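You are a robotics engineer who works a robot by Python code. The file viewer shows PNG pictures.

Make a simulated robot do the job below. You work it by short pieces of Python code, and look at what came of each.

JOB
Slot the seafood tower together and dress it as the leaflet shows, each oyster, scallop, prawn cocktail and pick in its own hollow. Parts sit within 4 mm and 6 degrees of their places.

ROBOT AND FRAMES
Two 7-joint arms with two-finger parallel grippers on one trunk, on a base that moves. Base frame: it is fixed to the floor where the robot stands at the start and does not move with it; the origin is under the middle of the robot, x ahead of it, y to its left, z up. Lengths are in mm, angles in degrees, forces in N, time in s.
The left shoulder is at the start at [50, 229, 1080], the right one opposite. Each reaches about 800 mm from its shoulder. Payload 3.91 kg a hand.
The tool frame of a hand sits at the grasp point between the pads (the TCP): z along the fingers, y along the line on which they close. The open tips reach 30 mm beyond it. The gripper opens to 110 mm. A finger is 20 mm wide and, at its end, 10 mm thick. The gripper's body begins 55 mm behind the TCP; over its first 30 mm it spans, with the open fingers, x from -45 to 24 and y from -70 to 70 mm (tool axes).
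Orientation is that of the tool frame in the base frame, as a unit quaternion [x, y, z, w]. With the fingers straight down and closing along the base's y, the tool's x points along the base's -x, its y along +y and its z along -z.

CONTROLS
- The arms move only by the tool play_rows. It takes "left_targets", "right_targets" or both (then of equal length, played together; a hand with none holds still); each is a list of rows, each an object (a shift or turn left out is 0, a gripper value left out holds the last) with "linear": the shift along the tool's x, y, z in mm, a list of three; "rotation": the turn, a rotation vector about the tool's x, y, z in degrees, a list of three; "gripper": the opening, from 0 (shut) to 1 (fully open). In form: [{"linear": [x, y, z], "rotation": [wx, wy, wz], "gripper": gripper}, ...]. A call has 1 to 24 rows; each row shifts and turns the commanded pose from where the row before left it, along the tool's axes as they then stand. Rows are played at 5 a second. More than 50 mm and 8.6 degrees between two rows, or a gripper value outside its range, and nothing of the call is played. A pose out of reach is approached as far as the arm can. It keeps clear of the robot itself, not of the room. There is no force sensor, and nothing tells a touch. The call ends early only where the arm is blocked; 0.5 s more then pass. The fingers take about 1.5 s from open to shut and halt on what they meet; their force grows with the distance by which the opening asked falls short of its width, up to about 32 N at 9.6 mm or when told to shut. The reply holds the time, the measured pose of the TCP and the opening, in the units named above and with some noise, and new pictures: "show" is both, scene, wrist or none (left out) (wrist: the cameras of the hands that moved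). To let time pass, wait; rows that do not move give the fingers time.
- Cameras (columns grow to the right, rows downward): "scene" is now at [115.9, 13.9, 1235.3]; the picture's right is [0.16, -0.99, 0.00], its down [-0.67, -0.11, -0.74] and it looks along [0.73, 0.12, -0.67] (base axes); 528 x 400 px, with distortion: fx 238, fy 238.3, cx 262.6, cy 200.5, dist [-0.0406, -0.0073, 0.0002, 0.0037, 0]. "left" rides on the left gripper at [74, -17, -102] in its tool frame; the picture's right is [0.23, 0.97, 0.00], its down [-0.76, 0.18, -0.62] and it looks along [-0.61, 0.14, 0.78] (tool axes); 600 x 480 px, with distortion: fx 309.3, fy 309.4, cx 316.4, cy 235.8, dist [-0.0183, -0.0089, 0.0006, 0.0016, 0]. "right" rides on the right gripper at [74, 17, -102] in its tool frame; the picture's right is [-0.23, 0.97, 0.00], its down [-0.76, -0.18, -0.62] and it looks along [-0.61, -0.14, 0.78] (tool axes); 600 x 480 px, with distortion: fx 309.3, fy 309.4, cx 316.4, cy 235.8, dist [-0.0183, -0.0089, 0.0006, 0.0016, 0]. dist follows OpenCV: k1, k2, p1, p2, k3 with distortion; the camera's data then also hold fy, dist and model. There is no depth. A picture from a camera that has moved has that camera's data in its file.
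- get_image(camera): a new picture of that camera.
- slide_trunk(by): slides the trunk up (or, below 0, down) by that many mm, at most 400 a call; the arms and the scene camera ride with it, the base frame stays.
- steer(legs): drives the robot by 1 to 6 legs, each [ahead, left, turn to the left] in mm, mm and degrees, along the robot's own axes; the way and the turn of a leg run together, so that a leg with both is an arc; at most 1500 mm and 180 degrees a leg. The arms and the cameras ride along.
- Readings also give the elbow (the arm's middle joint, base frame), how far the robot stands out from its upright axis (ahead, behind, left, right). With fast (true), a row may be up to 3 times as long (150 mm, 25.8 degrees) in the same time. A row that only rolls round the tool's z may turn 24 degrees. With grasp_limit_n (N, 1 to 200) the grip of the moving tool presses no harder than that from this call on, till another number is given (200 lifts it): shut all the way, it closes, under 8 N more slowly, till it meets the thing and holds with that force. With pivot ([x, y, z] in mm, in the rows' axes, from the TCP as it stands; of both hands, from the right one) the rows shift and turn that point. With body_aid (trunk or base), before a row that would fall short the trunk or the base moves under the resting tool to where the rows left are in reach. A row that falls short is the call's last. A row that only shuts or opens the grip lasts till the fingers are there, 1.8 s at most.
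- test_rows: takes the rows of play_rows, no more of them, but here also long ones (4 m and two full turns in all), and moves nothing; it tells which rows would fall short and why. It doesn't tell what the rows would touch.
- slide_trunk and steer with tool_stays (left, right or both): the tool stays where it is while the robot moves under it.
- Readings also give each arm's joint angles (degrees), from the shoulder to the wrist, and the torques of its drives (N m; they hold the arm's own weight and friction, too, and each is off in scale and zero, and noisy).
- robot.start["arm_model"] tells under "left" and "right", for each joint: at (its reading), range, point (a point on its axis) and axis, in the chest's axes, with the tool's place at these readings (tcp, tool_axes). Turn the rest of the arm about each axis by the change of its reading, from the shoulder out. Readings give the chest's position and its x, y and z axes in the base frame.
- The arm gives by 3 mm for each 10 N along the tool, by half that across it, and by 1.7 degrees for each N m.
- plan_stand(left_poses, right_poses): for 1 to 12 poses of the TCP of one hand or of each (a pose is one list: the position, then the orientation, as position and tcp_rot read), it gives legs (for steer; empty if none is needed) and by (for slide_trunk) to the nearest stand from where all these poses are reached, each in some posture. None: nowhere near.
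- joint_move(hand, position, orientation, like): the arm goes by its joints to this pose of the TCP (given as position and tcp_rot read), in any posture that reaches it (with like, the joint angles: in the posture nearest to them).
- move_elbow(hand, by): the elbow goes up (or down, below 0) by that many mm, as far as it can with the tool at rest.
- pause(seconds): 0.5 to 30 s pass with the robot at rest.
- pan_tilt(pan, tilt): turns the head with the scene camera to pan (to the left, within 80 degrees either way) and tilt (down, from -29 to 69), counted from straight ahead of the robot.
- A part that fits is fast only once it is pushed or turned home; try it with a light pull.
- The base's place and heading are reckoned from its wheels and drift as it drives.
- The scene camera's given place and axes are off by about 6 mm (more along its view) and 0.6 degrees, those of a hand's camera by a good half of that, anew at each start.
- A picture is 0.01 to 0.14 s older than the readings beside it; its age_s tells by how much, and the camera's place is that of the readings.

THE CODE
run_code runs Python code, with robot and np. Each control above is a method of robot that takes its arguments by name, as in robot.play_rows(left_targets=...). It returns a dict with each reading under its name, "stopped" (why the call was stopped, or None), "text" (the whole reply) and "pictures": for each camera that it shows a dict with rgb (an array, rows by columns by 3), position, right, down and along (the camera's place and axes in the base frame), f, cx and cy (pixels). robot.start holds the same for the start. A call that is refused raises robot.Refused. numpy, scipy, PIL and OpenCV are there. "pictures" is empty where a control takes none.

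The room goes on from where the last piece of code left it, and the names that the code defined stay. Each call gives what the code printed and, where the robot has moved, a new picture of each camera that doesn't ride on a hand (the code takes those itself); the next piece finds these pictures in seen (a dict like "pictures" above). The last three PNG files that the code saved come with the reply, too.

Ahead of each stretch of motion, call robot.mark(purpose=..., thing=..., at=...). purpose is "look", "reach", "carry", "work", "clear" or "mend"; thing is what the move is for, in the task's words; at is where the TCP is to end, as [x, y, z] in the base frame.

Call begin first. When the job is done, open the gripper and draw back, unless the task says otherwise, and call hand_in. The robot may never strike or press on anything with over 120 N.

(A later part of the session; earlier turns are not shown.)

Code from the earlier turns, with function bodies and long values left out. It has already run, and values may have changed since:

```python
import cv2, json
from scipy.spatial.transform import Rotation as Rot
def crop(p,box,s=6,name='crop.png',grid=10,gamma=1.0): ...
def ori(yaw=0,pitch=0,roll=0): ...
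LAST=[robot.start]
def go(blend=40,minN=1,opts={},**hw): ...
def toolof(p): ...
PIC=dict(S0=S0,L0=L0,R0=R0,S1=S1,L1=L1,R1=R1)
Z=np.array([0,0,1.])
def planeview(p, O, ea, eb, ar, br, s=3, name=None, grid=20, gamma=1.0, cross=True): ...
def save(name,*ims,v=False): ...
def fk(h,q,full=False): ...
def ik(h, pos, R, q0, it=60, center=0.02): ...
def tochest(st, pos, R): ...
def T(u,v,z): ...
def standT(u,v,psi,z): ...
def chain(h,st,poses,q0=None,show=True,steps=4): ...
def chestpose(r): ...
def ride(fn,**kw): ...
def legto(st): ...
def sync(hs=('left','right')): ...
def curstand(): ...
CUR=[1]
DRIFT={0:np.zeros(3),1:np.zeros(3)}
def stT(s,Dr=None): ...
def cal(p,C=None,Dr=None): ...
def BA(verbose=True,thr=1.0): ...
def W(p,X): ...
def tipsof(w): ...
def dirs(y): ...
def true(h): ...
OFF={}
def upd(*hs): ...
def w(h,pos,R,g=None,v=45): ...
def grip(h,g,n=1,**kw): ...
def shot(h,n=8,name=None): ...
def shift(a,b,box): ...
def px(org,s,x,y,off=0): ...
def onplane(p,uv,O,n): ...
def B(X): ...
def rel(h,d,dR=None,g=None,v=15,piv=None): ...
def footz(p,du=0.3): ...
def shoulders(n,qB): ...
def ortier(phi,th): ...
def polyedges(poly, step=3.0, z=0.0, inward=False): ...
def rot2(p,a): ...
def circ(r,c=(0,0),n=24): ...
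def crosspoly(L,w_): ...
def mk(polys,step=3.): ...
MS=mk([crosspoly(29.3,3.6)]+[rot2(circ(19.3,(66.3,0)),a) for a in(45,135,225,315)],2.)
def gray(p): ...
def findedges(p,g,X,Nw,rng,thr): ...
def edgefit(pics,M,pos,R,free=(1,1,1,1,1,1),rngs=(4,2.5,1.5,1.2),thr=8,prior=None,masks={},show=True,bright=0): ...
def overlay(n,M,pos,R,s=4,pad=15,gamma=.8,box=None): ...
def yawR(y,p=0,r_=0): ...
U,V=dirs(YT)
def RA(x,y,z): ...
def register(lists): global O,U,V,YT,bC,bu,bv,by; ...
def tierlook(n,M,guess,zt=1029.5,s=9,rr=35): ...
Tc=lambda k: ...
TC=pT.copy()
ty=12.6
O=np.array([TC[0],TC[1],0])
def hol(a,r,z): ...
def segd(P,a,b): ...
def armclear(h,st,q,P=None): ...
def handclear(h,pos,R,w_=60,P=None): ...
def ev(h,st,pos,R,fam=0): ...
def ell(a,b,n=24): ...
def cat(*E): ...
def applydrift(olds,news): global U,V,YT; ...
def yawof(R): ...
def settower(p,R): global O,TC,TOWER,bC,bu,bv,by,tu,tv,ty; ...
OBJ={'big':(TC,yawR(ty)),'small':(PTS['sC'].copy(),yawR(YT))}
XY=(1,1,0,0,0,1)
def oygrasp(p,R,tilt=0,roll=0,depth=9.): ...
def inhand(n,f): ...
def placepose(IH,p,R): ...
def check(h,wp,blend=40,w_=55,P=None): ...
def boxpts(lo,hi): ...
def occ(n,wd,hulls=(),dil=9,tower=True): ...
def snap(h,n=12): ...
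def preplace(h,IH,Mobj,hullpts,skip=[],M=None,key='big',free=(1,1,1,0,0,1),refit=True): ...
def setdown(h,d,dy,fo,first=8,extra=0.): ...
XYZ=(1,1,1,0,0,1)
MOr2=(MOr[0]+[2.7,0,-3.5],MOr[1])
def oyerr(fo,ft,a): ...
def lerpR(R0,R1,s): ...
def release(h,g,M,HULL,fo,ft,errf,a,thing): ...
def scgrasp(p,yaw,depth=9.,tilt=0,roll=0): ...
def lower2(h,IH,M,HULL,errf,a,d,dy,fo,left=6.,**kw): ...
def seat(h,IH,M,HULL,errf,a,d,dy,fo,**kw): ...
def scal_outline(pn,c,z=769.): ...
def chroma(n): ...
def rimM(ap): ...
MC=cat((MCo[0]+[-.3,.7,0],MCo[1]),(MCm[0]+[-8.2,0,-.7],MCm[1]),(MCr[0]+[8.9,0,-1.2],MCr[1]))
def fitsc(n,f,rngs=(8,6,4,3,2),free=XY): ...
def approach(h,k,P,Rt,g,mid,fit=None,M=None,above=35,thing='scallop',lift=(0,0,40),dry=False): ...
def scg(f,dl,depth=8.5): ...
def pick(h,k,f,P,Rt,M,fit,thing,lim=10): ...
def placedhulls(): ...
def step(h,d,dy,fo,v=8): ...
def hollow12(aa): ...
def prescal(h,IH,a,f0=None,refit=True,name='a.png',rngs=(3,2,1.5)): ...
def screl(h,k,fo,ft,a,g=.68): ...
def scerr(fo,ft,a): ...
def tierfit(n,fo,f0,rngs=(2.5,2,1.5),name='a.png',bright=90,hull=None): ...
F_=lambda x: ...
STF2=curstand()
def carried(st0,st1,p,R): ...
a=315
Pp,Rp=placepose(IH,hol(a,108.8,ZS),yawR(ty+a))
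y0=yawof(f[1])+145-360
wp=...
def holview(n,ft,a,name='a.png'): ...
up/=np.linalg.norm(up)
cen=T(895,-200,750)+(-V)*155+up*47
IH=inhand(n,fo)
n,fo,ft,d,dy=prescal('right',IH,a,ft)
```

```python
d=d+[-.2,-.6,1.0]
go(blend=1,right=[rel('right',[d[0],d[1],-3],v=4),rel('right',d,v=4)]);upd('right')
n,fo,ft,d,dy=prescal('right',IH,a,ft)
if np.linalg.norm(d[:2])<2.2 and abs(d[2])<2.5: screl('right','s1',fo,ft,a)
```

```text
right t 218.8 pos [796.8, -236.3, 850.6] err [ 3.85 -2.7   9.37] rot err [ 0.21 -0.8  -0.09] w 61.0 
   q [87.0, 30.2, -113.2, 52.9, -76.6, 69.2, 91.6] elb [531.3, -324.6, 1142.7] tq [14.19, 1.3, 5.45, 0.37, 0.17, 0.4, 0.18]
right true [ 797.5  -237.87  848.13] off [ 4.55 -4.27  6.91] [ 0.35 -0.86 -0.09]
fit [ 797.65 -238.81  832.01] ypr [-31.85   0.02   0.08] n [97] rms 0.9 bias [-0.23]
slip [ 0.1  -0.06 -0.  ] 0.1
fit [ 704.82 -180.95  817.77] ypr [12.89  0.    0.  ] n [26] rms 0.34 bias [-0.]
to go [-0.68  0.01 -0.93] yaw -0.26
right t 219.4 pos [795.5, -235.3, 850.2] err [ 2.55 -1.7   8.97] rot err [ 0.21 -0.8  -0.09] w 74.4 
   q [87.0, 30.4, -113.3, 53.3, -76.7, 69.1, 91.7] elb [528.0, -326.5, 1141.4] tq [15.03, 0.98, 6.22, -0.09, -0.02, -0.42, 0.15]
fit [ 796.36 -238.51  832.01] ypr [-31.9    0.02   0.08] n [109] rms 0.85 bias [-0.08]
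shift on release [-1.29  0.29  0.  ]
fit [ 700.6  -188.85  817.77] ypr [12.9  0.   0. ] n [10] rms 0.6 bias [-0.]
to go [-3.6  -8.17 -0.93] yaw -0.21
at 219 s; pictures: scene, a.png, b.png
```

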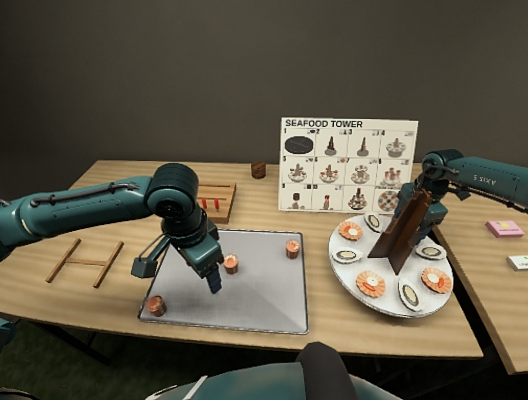

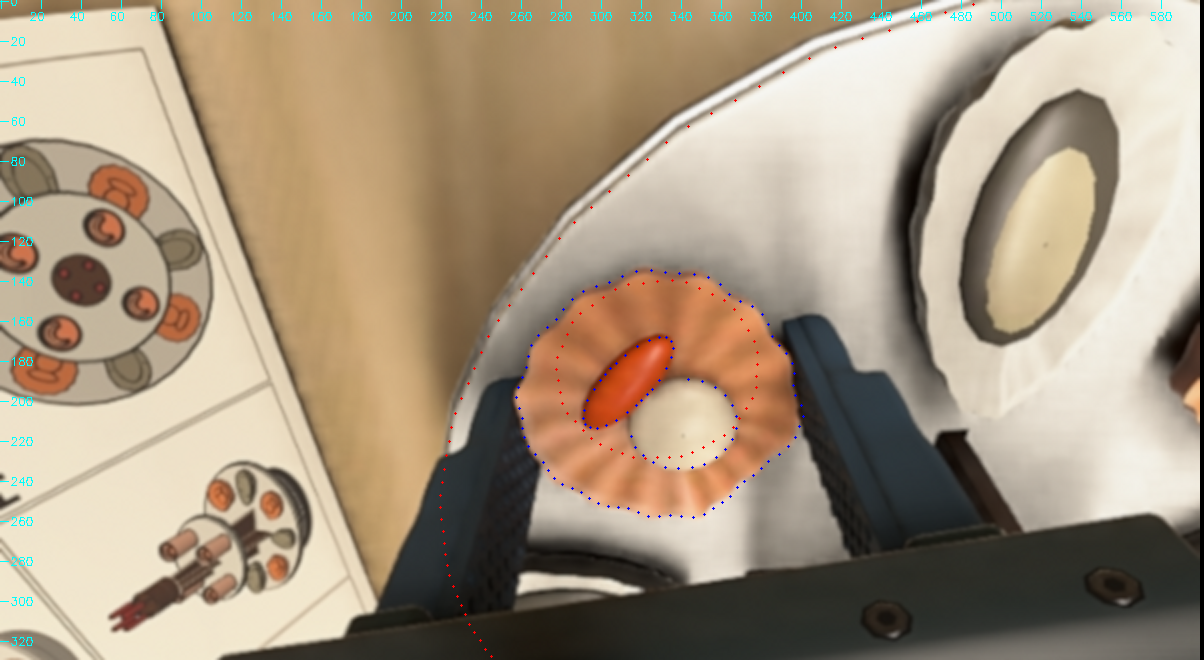

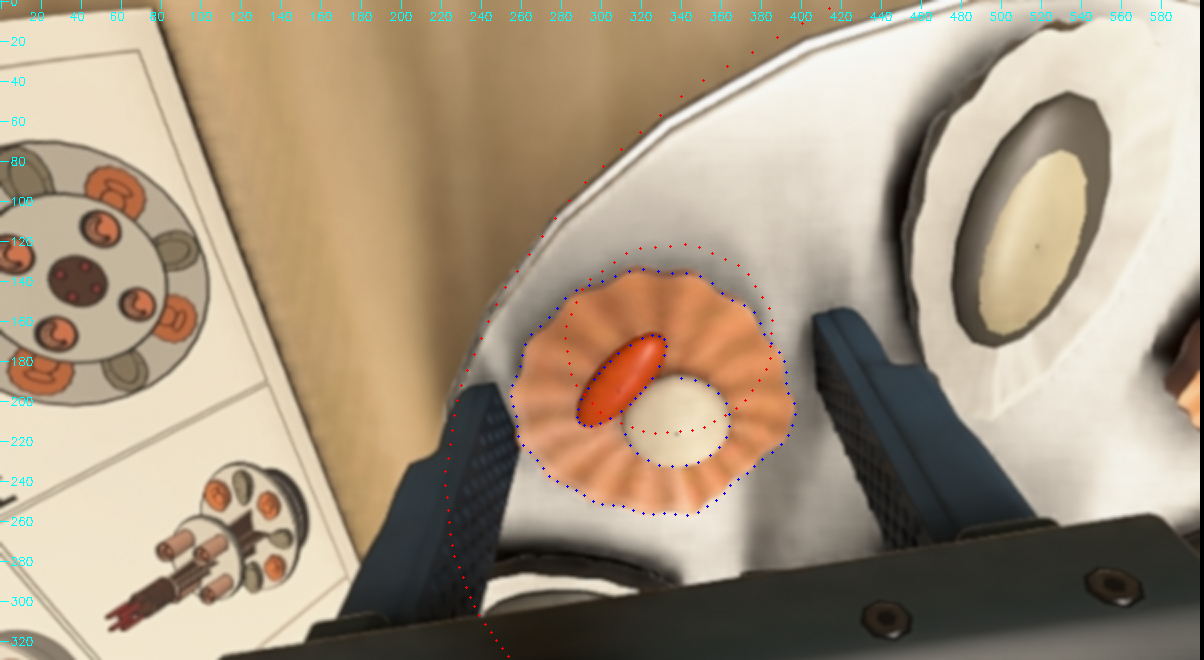

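```python
settower(np.array([705.5,-181.,817.8]),yawR(12.9))
F2=standT(228,5,-32,curstand()[3]);print(F2,STF2)
t0,R0_=true('right')
for az,pt in((-110,50),(-120,50),(-125,45),(-100,45)):
    Pv=O+dirs(az)[0]*225+Z*1045;Rv=ori(az+180,pt,0)
    print(az,pt,Pv.round())
    o=chain('right',curstand(),[('up',t0+Z*45,R0_),('mid',np.array([760,-340,960]),lerpR(R0_,Rv,.35)),('v',Pv,Rv)],steps=6)
    chain('right',F2,[('F2',Pv,Rv)],q0=o[-1][0],steps=8)
```

```text
(np.float64(225.6952276998196), np.float64(32.721005386854664), np.float64(-25.007091909919744), 1166.1) (226.2, 36.0, -24.4, 1169.8)
-110 50 [ 629. -392. 1045.]
up         err   0.0 margin   34 q [ 83.  35. -94.  58. -90.  81.  94.] elbow(chest) [ 314. -390.  -32.]
mid        err   0.0 margin   31 q [ 86.  54. -87.  62. -74.  84.  91.] elbow(chest) [ 247. -469.  -14.]
v          err   0.0 margin   39 q [ 73.  90. -73.  87. -42.  76. 102.] elbow(chest) [  69. -539.    0.]
F2         err   0.0 margin   35 q [ 85.  48. -81.  69. -47.  80. 103.] elbow(chest) [ 270. -447.  -17.]
-120 50 [ 593. -376. 1045.]
up         err   0.0 margin   34 q [ 83.  35. -94.  58. -90.  81.  94.] elbow(chest) [ 314. -390.  -32.]
mid        err   0.0 margin   34 q [ 85.  56. -86.  64. -76.  81.  95.] elbow(chest) [ 241. -474.  -16.]
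v          err   0.0 margin   41 q [ 67. 102. -71. 103. -40.  62. 110.] elbow(chest) [  10. -536.   24.]
F2         err   0.0 margin   46 q [ 78.  59. -74.  89. -53.  69. 118.] elbow(chest) [ 222. -486.  -29.]
-125 45 [ 576. -365. 1045.]
up         err   0.0 margin   34 q [ 83.  35. -94.  58. -90.  81.  94.] elbow(chest) [ 314. -390.  -32.]
mid        err   0.0 margin   34 q [ 85.  56. -87.  66. -77.  81.  98.] elbow(chest) [ 240. -475.  -14.]
v          err   0.0 margin   32 q [ 67. 106. -70. 112. -47.  58. 121.] elbow(chest) [ -10. -532.   33.]
F2         err   0.0 margin   42 q [ 78.  63. -72.  98. -61.  67. 130.] elbow(chest) [ 206. -496.  -27.]
-100 45 [ 666. -403. 1045.]
up         err   0.0 margin   34 q [ 83.  35. -94.  58. -90.  81.  94.] elbow(chest) [ 314. -390.  -32.]
mid        err   0.0 margin   30 q [ 87.  53. -89.  60. -75.  85.  88.] elbow(chest) [ 254. -463.  -11.]
v          err   0.0 margin   26 q [ 84.  77. -80.  71. -48.  89.  96.] elbow(chest) [ 136. -527.   -5.]
F2         err   0.0 margin   22 q [ 91.  33. -89.  45. -45.  93.  89.] elbow(chest) [ 321. -381.    5.]
at 219 s; pictures: none, as the robot has not moved
```

```python
Pv=O+dirs(-115)[0]*225+Z*1045;Rv=ori(65,50,0)
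wp=[rel('right',[4,-6,45],v=30),w('right',[760,-345,960],lerpR(R0_,Rv,.35)),w('right',Pv,Rv)]
robot.mark(purpose='clear',thing='scallop',at=Pv.tolist())
if check('right',wp,w_=75):
    go(right=wp)
    robot.mark(purpose='reach',thing='small tier',at=[611,59,930])
    r=ride(robot.steer,legs=[legto(F2)],tool_stays='right');print(r['stopped'])
    CUR[0]+=1;DRIFT[CUR[0]]=np.zeros(3);upd()
    nS=snap('scene');nL=snap('left');nR=snap('right')
    save('a.png',PIC[nL]['rgb'],PIC[nR]['rgb'])
```

```text
hand [ 21.  35.  49.  69.  92. 105. 118. 134. 147. 160. 172. 179.] 
arm [ 30.  45.  73. 111. 153. 184. 210. 236. 263. 292. 315. 327.] 
margin 34.0 err 0.0 q [ 96.  96. -96.  97. -45.  70. 109.]
12 every row is in reach
right t 222.2 pos [606.9, -384.3, 1042.9] err [ 1.04 -3.65  4.81] rot err [ 0.38 -0.93 -0.08] w 75.0 
   q [97.3, 96.6, -96.9, 96.6, -44.1, 69.9, 108.3] elb [243.2, -503.2, 1160.5] tq [4.3, -1.32, 8.38, 0.85, 0.82, -0.1, 0.09]
left t 226.3 pos [610.0, 55.9, 928.6] err [ 2.79  3.77 -9.  ] rot err [ 0.09 -0.31  0.17] w 73.0 
   q [64.7, 52.0, -73.6, 129.1, 75.3, -96.6, 38.7] elb [634.7, 353.5, 1087.8] tq [10.34, 1.15, 5.52, 1.44, 0.03, -0.1, -0.12]
right t 226.3 pos [616.0, -376.8, 1041.2] err [10.14  3.85  3.11] rot err [ 0.23 -0.47  0.58] w 75.0 
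   q [94.9, 55.1, -98.9, 81.4, -38.5, 67.5, 104.2] elb [257.1, -501.0, 1185.3] tq [11.76, -0.4, 8.67, 0.49, 0.71, -0.18, 0.11]
[223.8, 29.4, -23.9] [227.4, 30.1, 1173.3] [-393.0, 110.0]
None
left true [611.84  56.25 929.57] off [ 4.63  4.12 -8.03] [-0.07 -0.44  0.09]
right true [ 615.63 -378.31 1041.27] off [9.76 2.34 3.18] [ 0.43 -0.68  0.76]
at 226 s; pictures: scene, a.png
```

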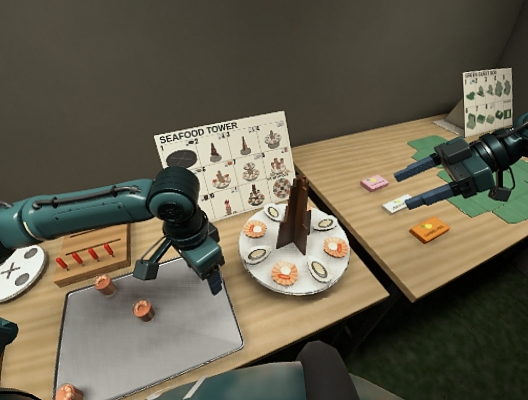

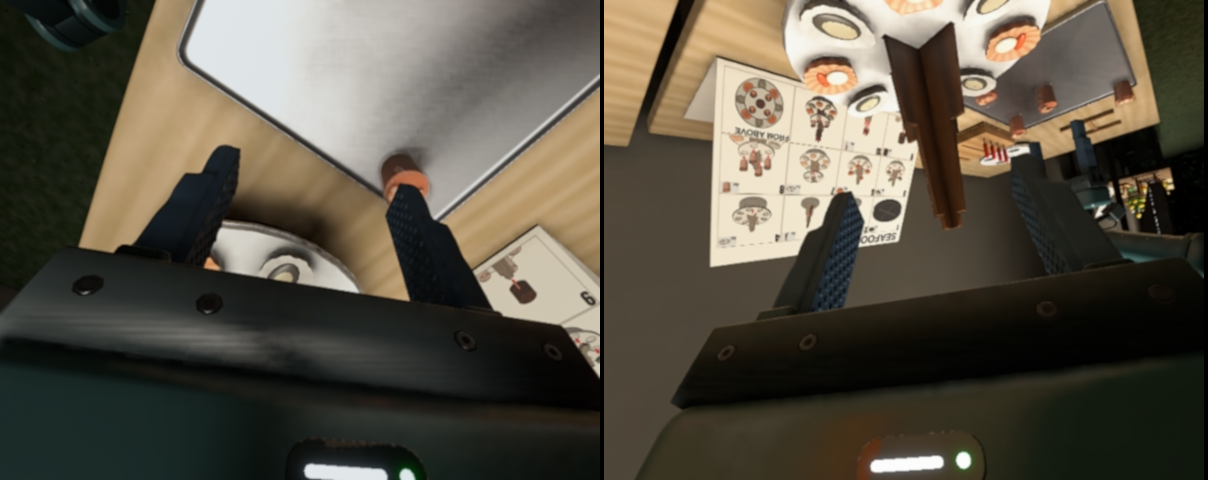

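```python
def chromaNoMask(n,f,rngs=(8,6,4,3,2),free=XY): return edgefit([chroma(q) for q in n],MC,*f,free=free,rngs=rngs,thr=5,show=False)
sh=np.array([2,5,0.])
news=[chromaNoMask([nS],(hol(aa,108.8,831.3)+sh,yawR(ty+aa))) for aa in(45,135,225)]
for aa,f in zip((45,135,225),news): print(aa,f[0]-hol(aa,108.8,831.3),yawof(f[1])-ty-aa)
fs=edgefit([nS],MS,OBJ['small'][0]+[-6,6,0],OBJ['small'][1],free=XY,rngs=(6,4,3,2,1.5),thr=5,bright=100);print(fs[0]-OBJ['small'][0])
save('b.png',*[overlay(nS,MC,*f,6) for f in news],overlay(nS,MS,*fs,4))
olds=[hol(aa,108.8,0) for aa in(45,135,225)]+[OBJ['small'][0]]
applydrift(olds,[f[0] for f in news]+[fs[0]]);print(TC,ty,OBJ['small'][0],yawof(OBJ['small'][1]))
for aa in(45,135,225,315):
    for pics in([nS],[nR],[nS,nR]):
        if aa in(315,45) and nS in pics and aa==315: continue
        f=chromaNoMask(pics,(hol(aa,108.8,831.3),yawR(ty+aa)),free=XY if len(pics)==1 else XYZ);print(aa,pics,(f[0]-hol(aa,108.8,831.3)).round(1),round((yawof(f[1])-ty-aa+180)%360-180,1))
for aa in(0,90,180,270):
    for pics in([nS],[nR],[nS,nR]):
        f=edgefit(pics,MOr2,hol(aa,106.55,833.1),yawR(ty+aa),free=XY if len(pics)==1 else XYZ,rngs=(4,3,2),thr=4,show=False);print(aa,pics,(f[0]-hol(aa,106.55,833.1)).round(1),round((yawof(f[1])-ty-aa+180)%360-180,1))
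```

```text
45 [2.49 6.35 0.  ] 5.011774195197205
135 [1.31 4.3  0.  ] -0.8557890268686208
225 [3.45 4.37 0.  ] -360.70587474306524
fit [842.09 626.19 771.63] ypr [7.45 0.   0.  ] n [262] rms 0.17 bias [0.07]
[-6.66 11.27  0.  ]
drift [-0.71  6.34  0.72]
[ 708.34 -174.57  817.8 ] 13.624030350033934 [841.53 623.1  771.63] 7.458144282854503
45 ['S103'] [ 0.8 -0.8  0. ] 4.3
45 ['R105'] [4.1 0.7 0. ] 6.3
45 ['S103', 'R105'] [ 5.4 -1.7 -5.6] 4.6
135 ['S103'] [-0.8 -1.   0. ] -1.6
135 ['R105'] [-0.2  1.2  0. ] 2.2
135 ['S103', 'R105'] [-0.7 -0.6  1. ] 1.3
225 ['S103'] [-0.6 -1.3  0. ] -1.4
225 ['R105'] [ 1.7 25.   0. ] 79.2
225 ['S103', 'R105'] [-1.  -0.8  0.9] -1.3
315 ['R105'] [2.5 2.6 0. ] -0.9
0 ['S103'] [ 1.1 -1.4  0. ] -3.2
0 ['R105'] [4.2 3.2 0. ] 0.3
0 ['S103', 'R105'] [ 0.3 -0.7  2.4] -1.4
90 ['S103'] [ 1.2 -1.   0. ] 0.3
90 ['R105'] [2.4 3.8 0. ] -4.0
90 ['S103', 'R105'] [ 0.6 -1.2  2.6] -3.7
180 ['S103'] [ 1.7 -1.   0. ] -0.5
180 ['R105'] [2.1 2.  0. ] -0.6
180 ['S103', 'R105'] [ 1.1 -0.4  1.5] -0.3
270 ['S103'] [0.3 0.7 0. ] 0.5
270 ['R105'] [1.8 2.5 0. ] -1.3
270 ['S103', 'R105'] [0.4 1.  1.6] -1.2
at 226 s; pictures: b.png
```

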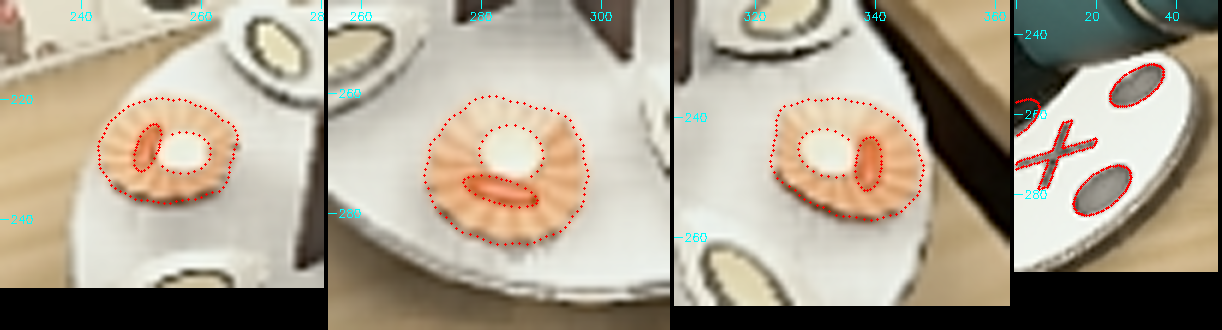

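```python
def tiergrasp(p,R,k_=270,tilt=5.,depth=3.5):
    ys=yawof(R);dv=dirs(ys+k_)[0];Rt=ori(ys+k_,-tilt,0);G_=np.array(p)+dv*46.9-Z*depth
    return G_-Rt.apply([0,0,29]),Rt
P,Rt=tiergrasp(*OBJ['small']);print(P)
OFF['left']=(np.array([1.,6.,-5.]),Rot.identity())
t0,R0_=true('left')
wp=[w('left',[720,320,920],lerpR(R0_,Rt,.5),.76),w('left',P+Z*110,Rt,.76)]
robot.mark(purpose='reach',thing='small tier',at=P.tolist())
if check('left',wp,w_=83):
    go(left=wp);n1_=snap('left')
    ride(robot.slide_trunk,by=-75);upd('left')
    n=snap('left');wd=LAST[0]['left_gripper_width']
    f=edgefit([n1_,n],MS,*OBJ['small'],free=XYZ,rngs=(10,7,4,3,2),thr=5,masks={0:occ(n1_,wd,dil=3,tower=False),1:occ(n,wd,dil=3,tower=False)});print(f[0]-OBJ['small'][0])
    save('a.png',overlay(n,MS,*f,2,box=(0,0,600,330),gamma=1));save('b.png',overlay(n1_,MS,*f,2,box=(0,0,600,330),gamma=1))
```

```text
[847.95 574.09 797.02]
hand [195. 222. 254. 290. 327. 366. 405. 445. 486. 527. 568. 611. 644. 661.] 
arm [212. 246. 280. 312. 343. 377. 412. 447. 485. 523. 562. 604. 601. 584.] 
margin 14.0 err 0.0 q [ 65.  76. -70.  37.  85. -82. -97.]
14 every row is in reach
left t 229.8 pos [852.2, 571.4, 906.1] err [ 5.25  3.31 -5.92] rot err [-0.1  -0.34  0.16] w 83.4 
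   q [65.2, 73.3, -69.2, 32.6, 84.0, -81.4, -99.5] elb [577.5, 444.7, 1135.8] tq [8.35, 6.01, 3.15, 0.33, -0.21, 0.07, -0.11]
left t 231.3 pos [850.2, 571.1, 832.5] err [ 5.25  3.31 -5.92] rot err [-0.1  -0.34  0.16] w 83.4 
   q [64.4, 73.3, -68.0, 32.8, 83.5, -81.4, -99.4] elb [575.5, 446.6, 1057.2] tq [7.77, 5.35, 3.51, -0.14, -0.03, 0.06, -0.15]
right t 231.3 pos [614.4, -376.9, 966.0] err [10.14  4.05  3.21] rot err [ 0.23 -0.65  0.78] w 75.0 
   q [94.2, 55.1, -98.2, 81.5, -38.9, 67.5, 104.4] elb [256.2, -500.5, 1112.6] tq [11.66, 0.69, 8.0, 0.91, 0.67, -0.22, 0.08]
[223.7, 29.4, -23.9] [225.7, 30.1, 1099.7] [-318.0, 185.0]
left true [852.92 571.83 832.25] off [ 7.98  4.05 -6.17] [-0.18 -0.44  0.26]
fit [841.19 624.28 770.81] ypr [7.59 0.   0.  ] n [231, 200] rms 0.6 bias [0.9  1.47]
[-0.34  1.18 -0.82]
at 231 s; pictures: scene, a.png, b.png
```

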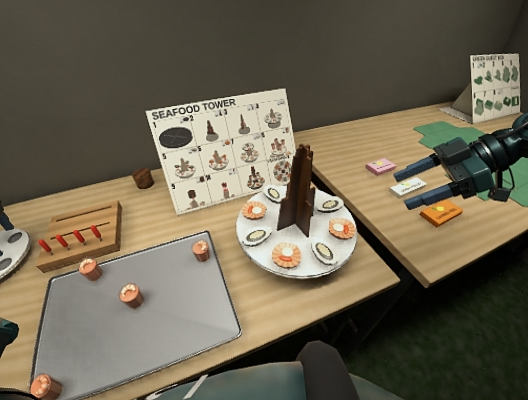

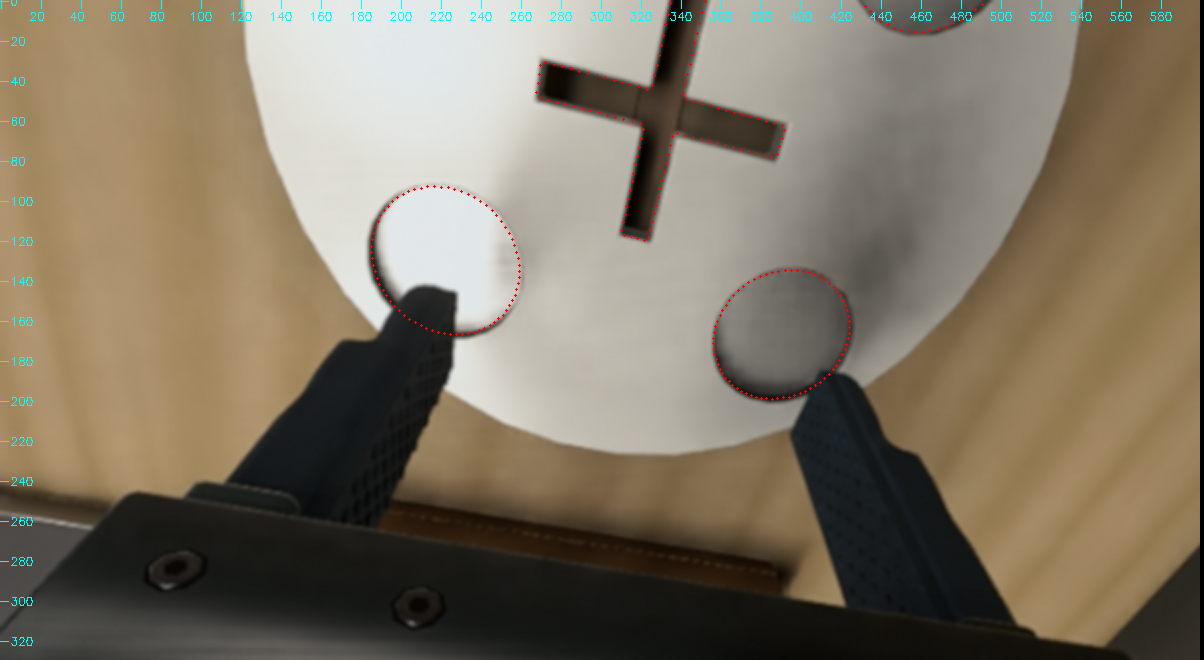

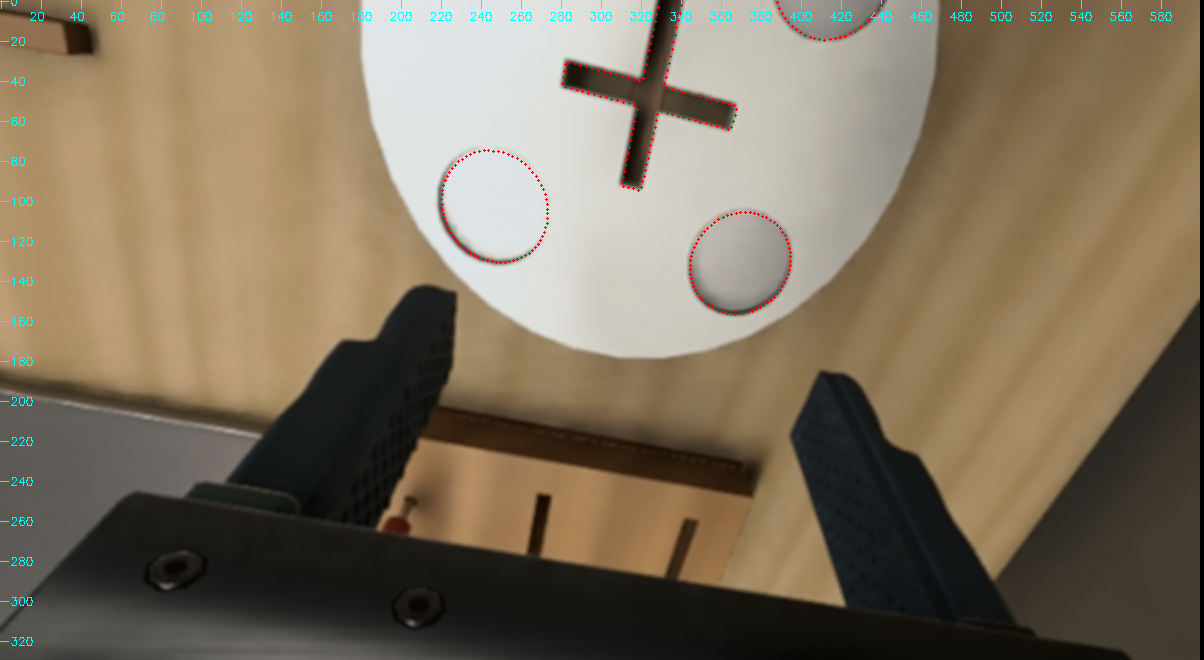

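```python
nT0=n;OBJ['small']=f;p=cal(n);ims=[]
for aa in(225,315):
    c=f[0]+f[1].apply([*rot2((66.3,0),aa),0]);dv=c-p['position'];hd=np.r_[dv[:2],0];sl=np.linalg.norm(hd)/-dv[2];hd/=np.linalg.norm(hd)
    print(aa,'slope centre',sl,'slope at far wall',(np.linalg.norm(dv[:2])+19.5)/-dv[2])
    im=planeview(p,c,np.cross(hd,Z),hd,(-26,26),(-26,26),s=14,grid=5,gamma=1.0);ims.append(im)
    g=planeview(p,c,np.cross(hd,Z),hd,(-1,1),(10,25),s=4,grid=0).mean((1,2));print(np.c_[np.arange(25,10,-.25),g][::2].round(1).T)
save('a.png',*ims)
```

```text
225 slope centre 0.38738097589730386 slope at far wall 0.5047759056584527
[[25.  24.5 24.  23.5 23.  22.5 22.  21.5 21.  20.5 20.  19.5 19.  18.5 18.  17.5 17.  16.5 16.  15.5 15.  14.5 14.  13.5 13.  12.5 12.  11.5 11.  10.5]
 [36.5 36.4 36.4 36.3 36.4 36.3 36.2 36.  36.1 35.8 35.2 35.3 35.2 35.5 35.5 35.7 35.8 36.4 36.4 36.4 37.1 37.3 37.4 37.8 38.4 39.3 39.8 40.8 41.8 42.7]]
315 slope centre 0.4803422341695053 slope at far wall 0.5977371639306541
[[ 25.   24.5  24.   23.5  23.   22.5  22.   21.5  21.   20.5  20.   19.5  19.   18.5  18.   17.5  17.   16.5  16.   15.5  15.   14.5  14.   13.5  13.   12.5
   12.   11.5  11.   10.5]
 [ 33.1  33.5  34.   34.4  35.1  35.5  35.4  35.   34.6  34.3  33.3  31.   28.4  30.3  41.7  58.2  71.2  77.4  79.7  81.8  84.6  87.4  89.8  92.   94.8  96.8
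   98.4  99.7 100.7 102. ]]
at 231 s; pictures: a.png
```

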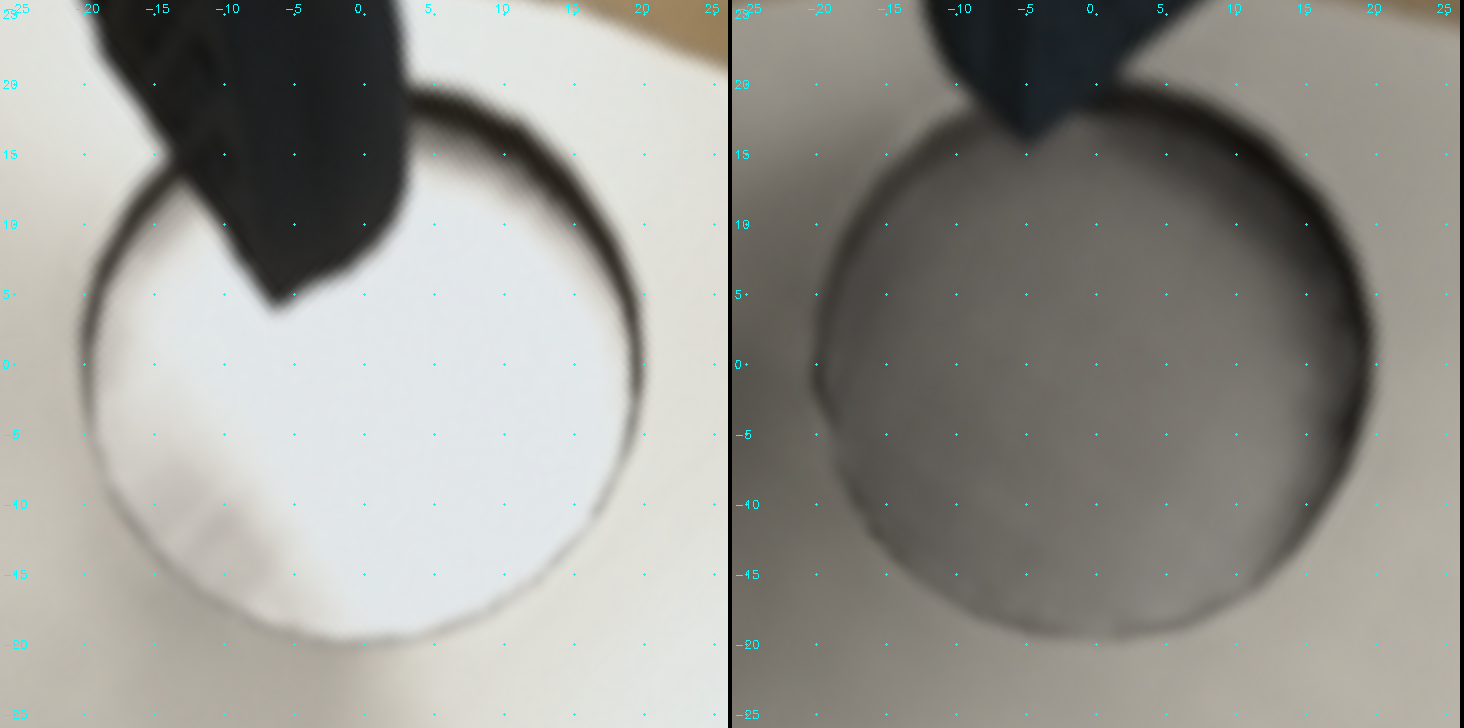

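```python
f=edgefit([nT0],MS,*OBJ['small'],free=XY,rngs=(3,2),thr=5,masks={0:occ(nT0,83,dil=3,tower=False)});OBJ['small']=f
P,Rt=tiergrasp(*f,tilt=3.5,depth=3.3);print(P)
OFF['left']=(np.array([7.,4.,-6.2]),Rot.from_rotvec([-.18,-.44,.26],degrees=True))
robot.mark(purpose='reach',thing='small tier',at=P.tolist())
go(left=[w('left',P+Z*8,Rt,None,v=14)]);upd('left')
def smallfit(n,f0,free=XY,rngs=(5,3,2),hulls=(),M=None,**kw):
    return edgefit([n],MS if M is None else M,*f0,free=free,rngs=rngs,thr=5,masks={0:occ(n,LAST[0]['left_gripper_width'],hulls,dil=3,tower=False)},**kw)
n=snap('left');f=smallfit(n,f,XYZ);IH=inhand(n,f);print('IH',IH[0],IH[1].as_euler('ZYX',degrees=True))
P2,Rt2=tiergrasp(*f,tilt=3.5,depth=3.3);t,R=toolof(PIC[n]);print('to go',P2-t,(Rt2*R.inv()).as_rotvec(degrees=True))
save('a.png',overlay(n,MS,*f,2,box=(0,0,600,330),gamma=1))
```

```text
fit [841.51 624.18 770.81] ypr [7.71 0.   0.  ] n [199] rms 0.43 bias [1.37]
[848.04 575.95 796.46]
left t 232.7 pos [848.8, 575.7, 804.5] err [ 7.76  3.75 -6.16] rot err [-0.21 -0.11  0.19] w 83.4 
   q [61.8, 69.5, -67.0, 24.7, 85.8, -79.2, -104.4] elb [586.6, 430.8, 1046.3] tq [8.65, 6.12, 3.01, -0.03, 0.0, -0.12, -0.12]
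left true [849.   576.6  804.44] off [ 7.96  4.65 -6.21] [-0.43 -0.17  0.22]
fit [840.75 624.33 770.54] ypr [7.72 0.   0.  ] n [188] rms 0.41 bias [1.67]
IH [46.38 -1.63 36.62] [ 89.93   0.3  176.71]
to go [-1.72 -0.5  -8.25] [ 0.25 -0.27  0.05]
at 233 s; pictures: scene, a.png
```

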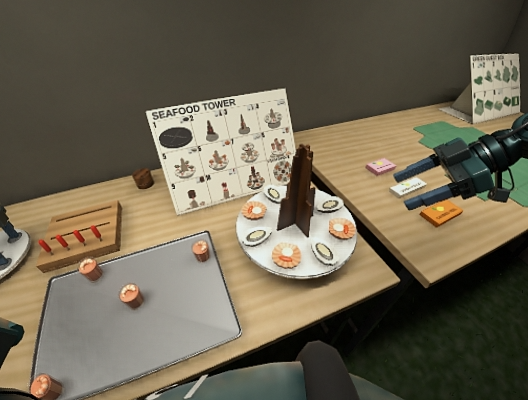

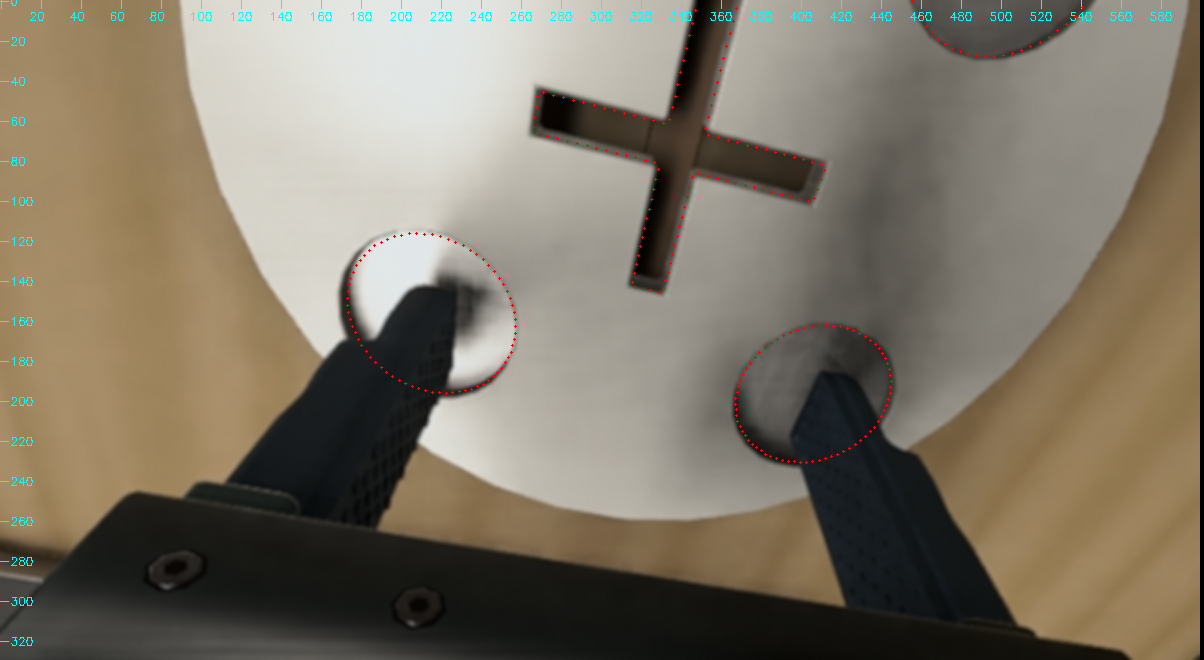

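```python
z0=LAST[0]['left_position'][2]
go(blend=1,left=[rel('left',[-1.7,-.5,-3],[.25,-.27,0],v=4),rel('left',[-1.7,-.5,-9.5],[.25,-.27,0],v=4)]);upd('left')
n=snap('left');f=smallfit(n,f,XYZ);IH=inhand(n,f);print('IH',IH[0],IH[1].as_euler('ZYX',degrees=True),'went down',z0-LAST[0]['left_position'][2])
save('a.png',crop(cal(n),(150,20,480,260),4,None,20,.8))
```

```text
left t 233.6 pos [846.7, 574.6, 797.8] err [ 7.36  3.15 -3.36] rot err [-0.11 -0.14  0.18] w 83.1 
   q [59.6, 70.4, -66.6, 27.0, 86.7, -77.9, -103.1] elb [582.9, 434.1, 1045.9] tq [6.07, 5.01, 1.81, -0.5, -0.1, -0.23, -0.21]
left true [845.87 574.94 800.31] off [ 6.53  3.49 -0.85] [-0.19 -0.19  0.24]
fit [840.25 623.82 772.47] ypr [7.63 0.   0.  ] n [167] rms 0.45 bias [1.67]
IH [47.28  0.95 30.99] [ 90.07  -0.04 176.26] went down 6.7000000000000455
at 234 s; pictures: scene, a.png
```

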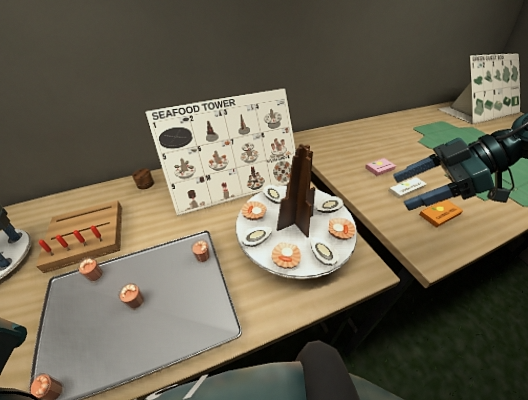

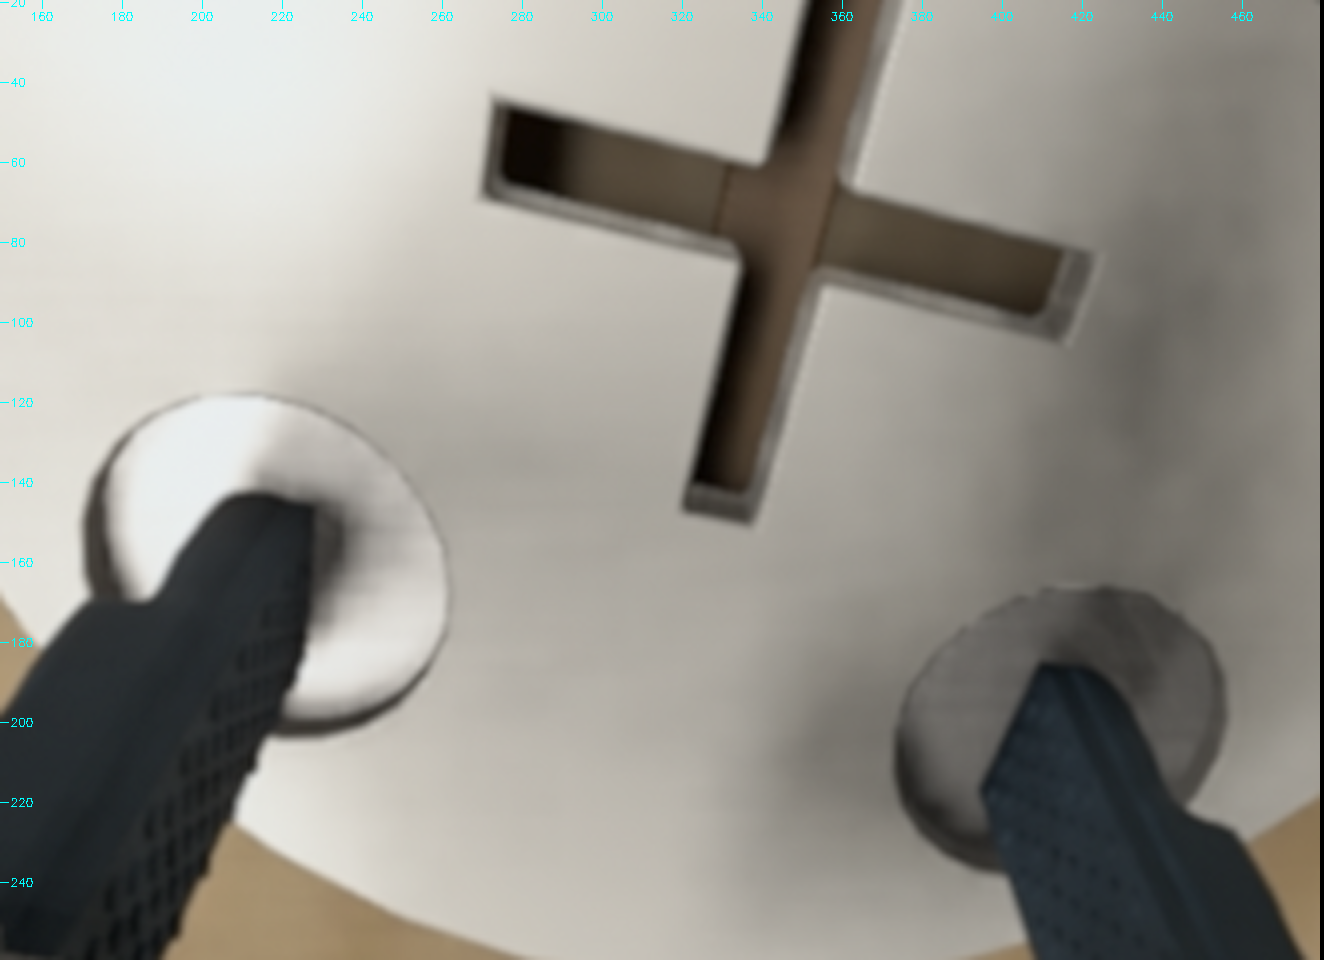

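```python
grip('left',0,grasp_limit_n=200)
n=snap('left');f=smallfit(n,f,XYZ);IH0=inhand(n,f);print('IH',IH0[0],IH0[1].as_euler('ZYX',degrees=True));nG0=n
if 55<LAST[0]['left_gripper_width']<66:
    robot.mark(purpose='carry',thing='small tier',at=(true('left')[0]+Z*12).tolist())
    go(left=[rel('left',[0,0,15],v=5)]);upd('left')
    n=snap('left');t,R=toolof(PIC[n]);f1=smallfit(n,(t+R.apply(IH0[0]),R*IH0[1]),(1,1,1,1,1,1),rngs=(10,6,4,3,2));IH=inhand(n,f1);print('IH',IH[0],IH[1].as_euler('ZYX',degrees=True))
    f0=smallfit(nG0,f,(1,1,1,1,1,1));I_=inhand(nG0,f0);print('before',I_[0],I_[1].as_euler('ZYX',degrees=True))
save('a.png',crop(cal(nG0),(80,0,600,300),2.4,None,20,.8),crop(cal(n),(80,0,600,300),2.4,None,20,.8),v=True)
```

```text
left t 234.7 pos [845.2, 575.1, 799.3] err [ 5.86  3.65 -1.86] rot err [-0.28 -0.14  0.01] w 58.0 
   q [59.4, 70.6, -66.5, 27.2, 86.9, -77.9, -103.2] elb [580.3, 438.1, 1047.7] tq [5.23, 4.11, 2.04, 0.58, 0.36, -0.16, -0.18]
fit [839.2  623.33 772.68] ypr [7.43 0.   0.  ] n [157] rms 0.51 bias [1.64]
IH [45.83  0.19 30.04] [ 90.21  -0.07 176.38]
left t 236.1 pos [844.9, 573.0, 808.5] err [ 5.56  1.55 -7.66] rot err [-0.27 -0.3  -0.08] w 57.9 
   q [59.5, 72.7, -66.1, 31.0, 86.7, -78.9, -101.5] elb [573.8, 444.5, 1050.0] tq [8.82, 8.42, 3.56, -0.24, -0.28, 0.11, -0.11]
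left true [844.84 573.97 808.4 ] off [ 5.49  2.52 -7.75] [-0.57 -0.32 -0.1 ]
fit [839.11 621.13 780.89] ypr [ 7.26  0.42 -0.56] n [149] rms 0.64 bias [1.71]
IH [45.81  0.3  30.24] [ 90.12  -0.54 176.1 ]
fit [839.25 623.32 772.65] ypr [ 7.48  0.35 -0.22] n [164] rms 0.49 bias [1.66]
before [45.81  0.24 30.07] [ 90.19  -0.43 176.16]
at 236 s; pictures: scene, a.png
```

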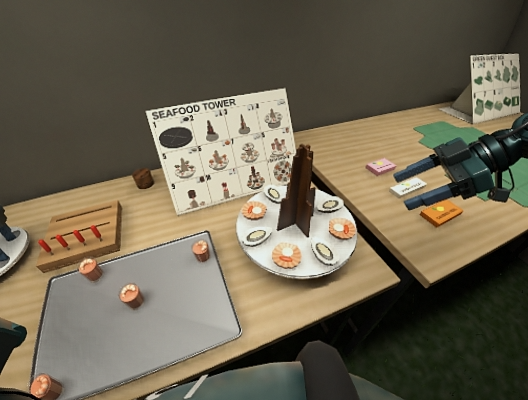

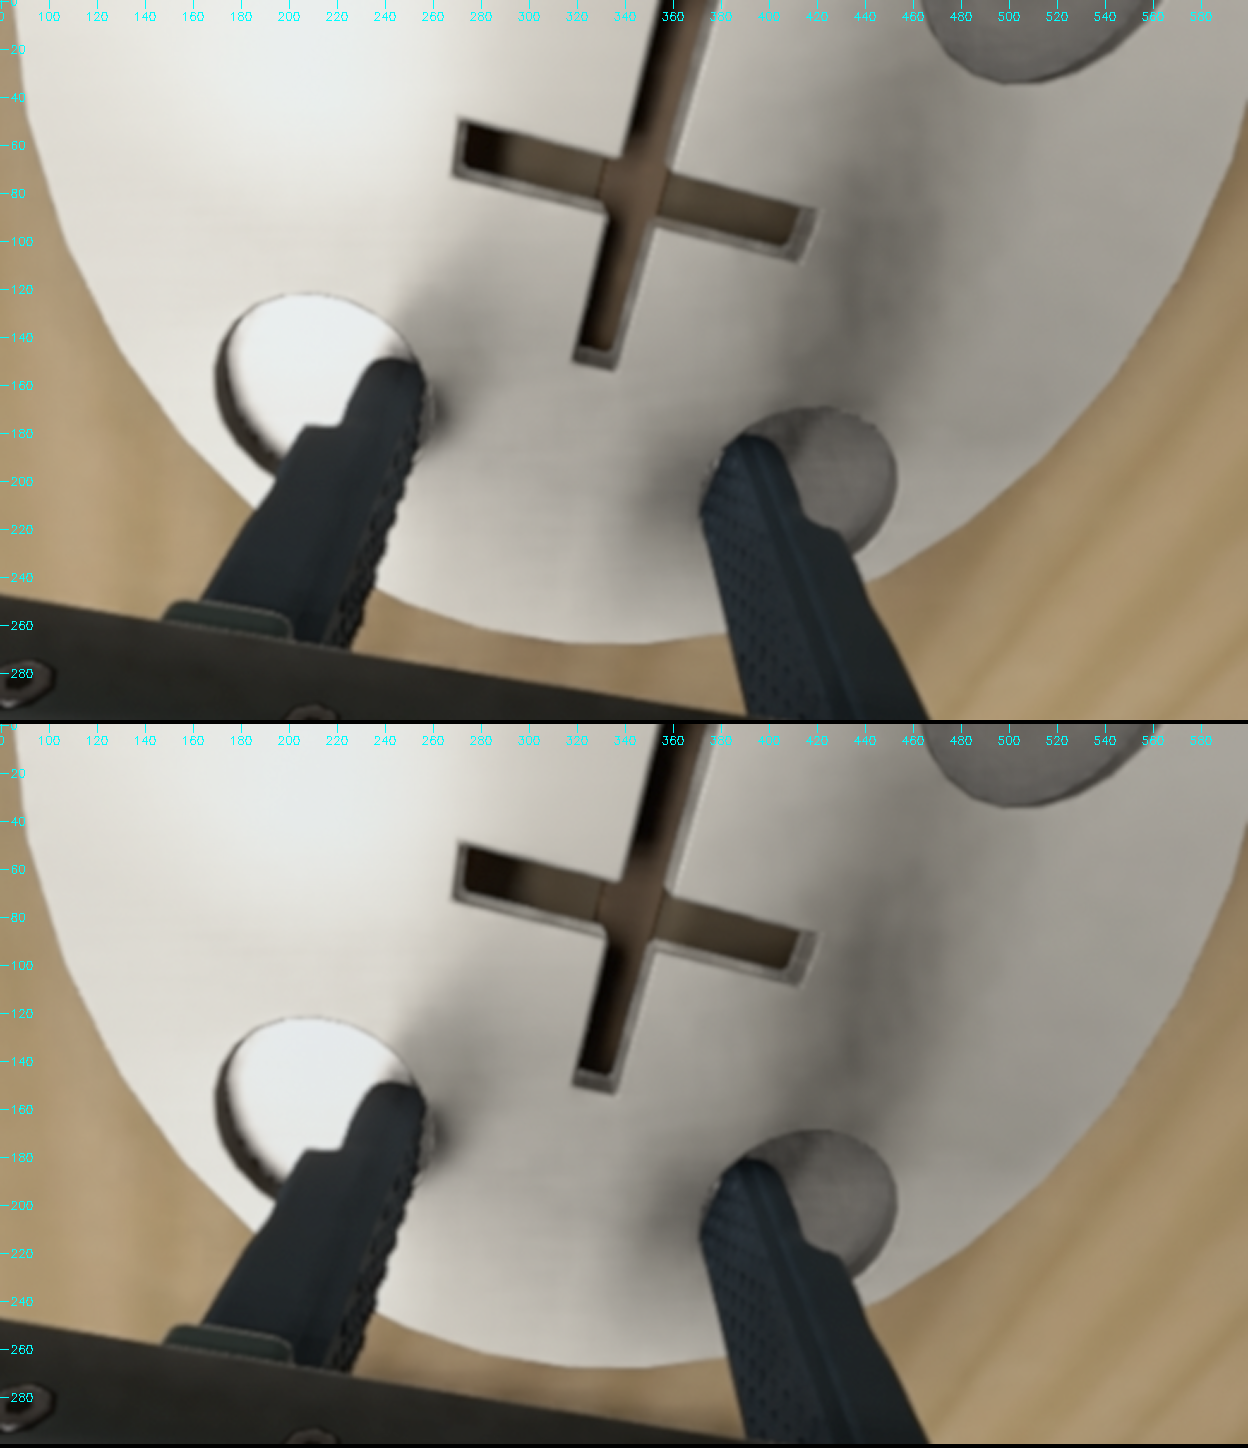

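```python
r=robot.pause(seconds=2);LAST[0]=r
ALL=(1,1,1,1,1,1)
n=snap('left');t,R=toolof(PIC[n]);f1=smallfit(n,(t+R.apply(IH[0]),R*IH[1]),ALL,rngs=(4,3,2));I_=inhand(n,f1);print('IH',I_[0],I_[1].as_euler('ZYX',degrees=True),r['left_gripper_width'])
ns=snap('scene');save('a.png',crop(cal(ns),(0,190,130,300),6,None,20,1.))
# level in-hand orientation taken from the tier as it lay on its stand
IHs=(I_[0],IH0[1])
Rtier=yawR(ty-90)
for zz in(922.5,1060):
    Pp,Rp=placepose(IHs,O+Z*zz,Rtier);print(Pp,Rp.apply([1,0,0]),Rp.apply(Z))
st=curstand();st2=(st[0],st[1],st[2],1255)
t0,R0_=true('left');t0=t0+Z*155
Pp,Rp=placepose(IHs,O+Z*1065,Rtier)
o=chain('left',st2,[('up',t0,R0_),('a',np.array([790,400,1060]),lerpR(R0_,Rp,.3)),('b',np.array([710,100,1092]),lerpR(R0_,Rp,.75)),('top',Pp,Rp),('seat',Pp-Z*142,Rp)],steps=6)
```

```text
fit [839.93 621.62 780.94] ypr [ 7.15  0.27 -0.77] n [138] rms 0.53 bias [1.6]
IH [45.89  0.27 30.3 ] [ 90.24  -0.4  175.89] 57.8
[ 661.94 -185.67  949.84] [0.97 0.24 0.06] [ 0.06  0.01 -1.  ]
[ 661.94 -185.67 1087.34] [0.97 0.24 0.06] [ 0.06  0.01 -1.  ]
up         err   0.0 margin   28 q [  58.   72.  -62.   30.   84.  -80. -102.] elbow(chest) [151. 518. -52.]
a          err   0.0 margin   26 q [ 53.  91. -54.  92.  87. -89. -83.] elbow(chest) [ 65. 539.   3.]
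b          err   0.0 margin   20 q [ 92.  60. -87. 116.  90. -95. -65.] elbow(chest) [223. 487.   7.]
top        err   0.0 margin   27 q [ 98.   7. -96.  78.  95. -88. -71.] elbow(chest) [357. 247.  41.]
seat       err   0.0 margin   29 q [ 79.   6. -96.  74.  77. -82. -72.] elbow(chest) [354. 241. -63.]
at 238 s; pictures: scene, a.png
```

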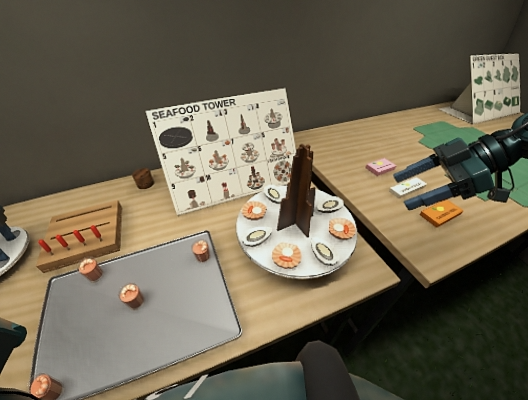

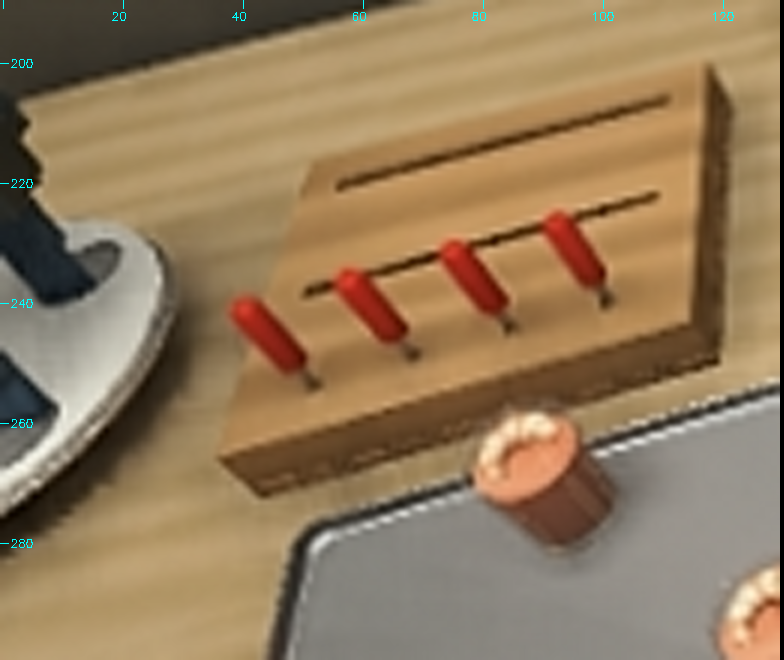

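```python
nG2=n;nG1='L%d'%(int(n[1:])-1)
def reg(na,nb,box):
    a=gray(PIC[na])[box[1]:box[3],box[0]:box[2]].copy();b=gray(PIC[nb])[box[1]:box[3],box[0]:box[2]].copy();Wm=np.eye(2,3,dtype=np.float32)
    cv2.findTransformECC(a,b,Wm,cv2.MOTION_TRANSLATION,(3,200,1e-7),None,1);return Wm[:,2].round(2)
BX={'far hollow':(455,0,565,45),'left hollow':(160,110,215,185),'right hollow':(420,160,460,225),'near rim':(250,245,370,272),'finger':(370,175,410,230)}
for k,b in BX.items(): print(k,reg(nG0,nG1,b),reg(nG1,nG2,b))
```

```text
far hollow [-0.19 -0.2 ] [-0.03 -0.01]
left hollow [0.06 0.04] [-0.01 -0.03]
right hollow [ 0.05 -0.03] [-0.04  0.02]
near rim [0.48 0.29] [-0.19 -0.03]
finger [-0.17 -0.09] [-0.03  0.04]
at 238 s; pictures: none, as the robot has not moved
```

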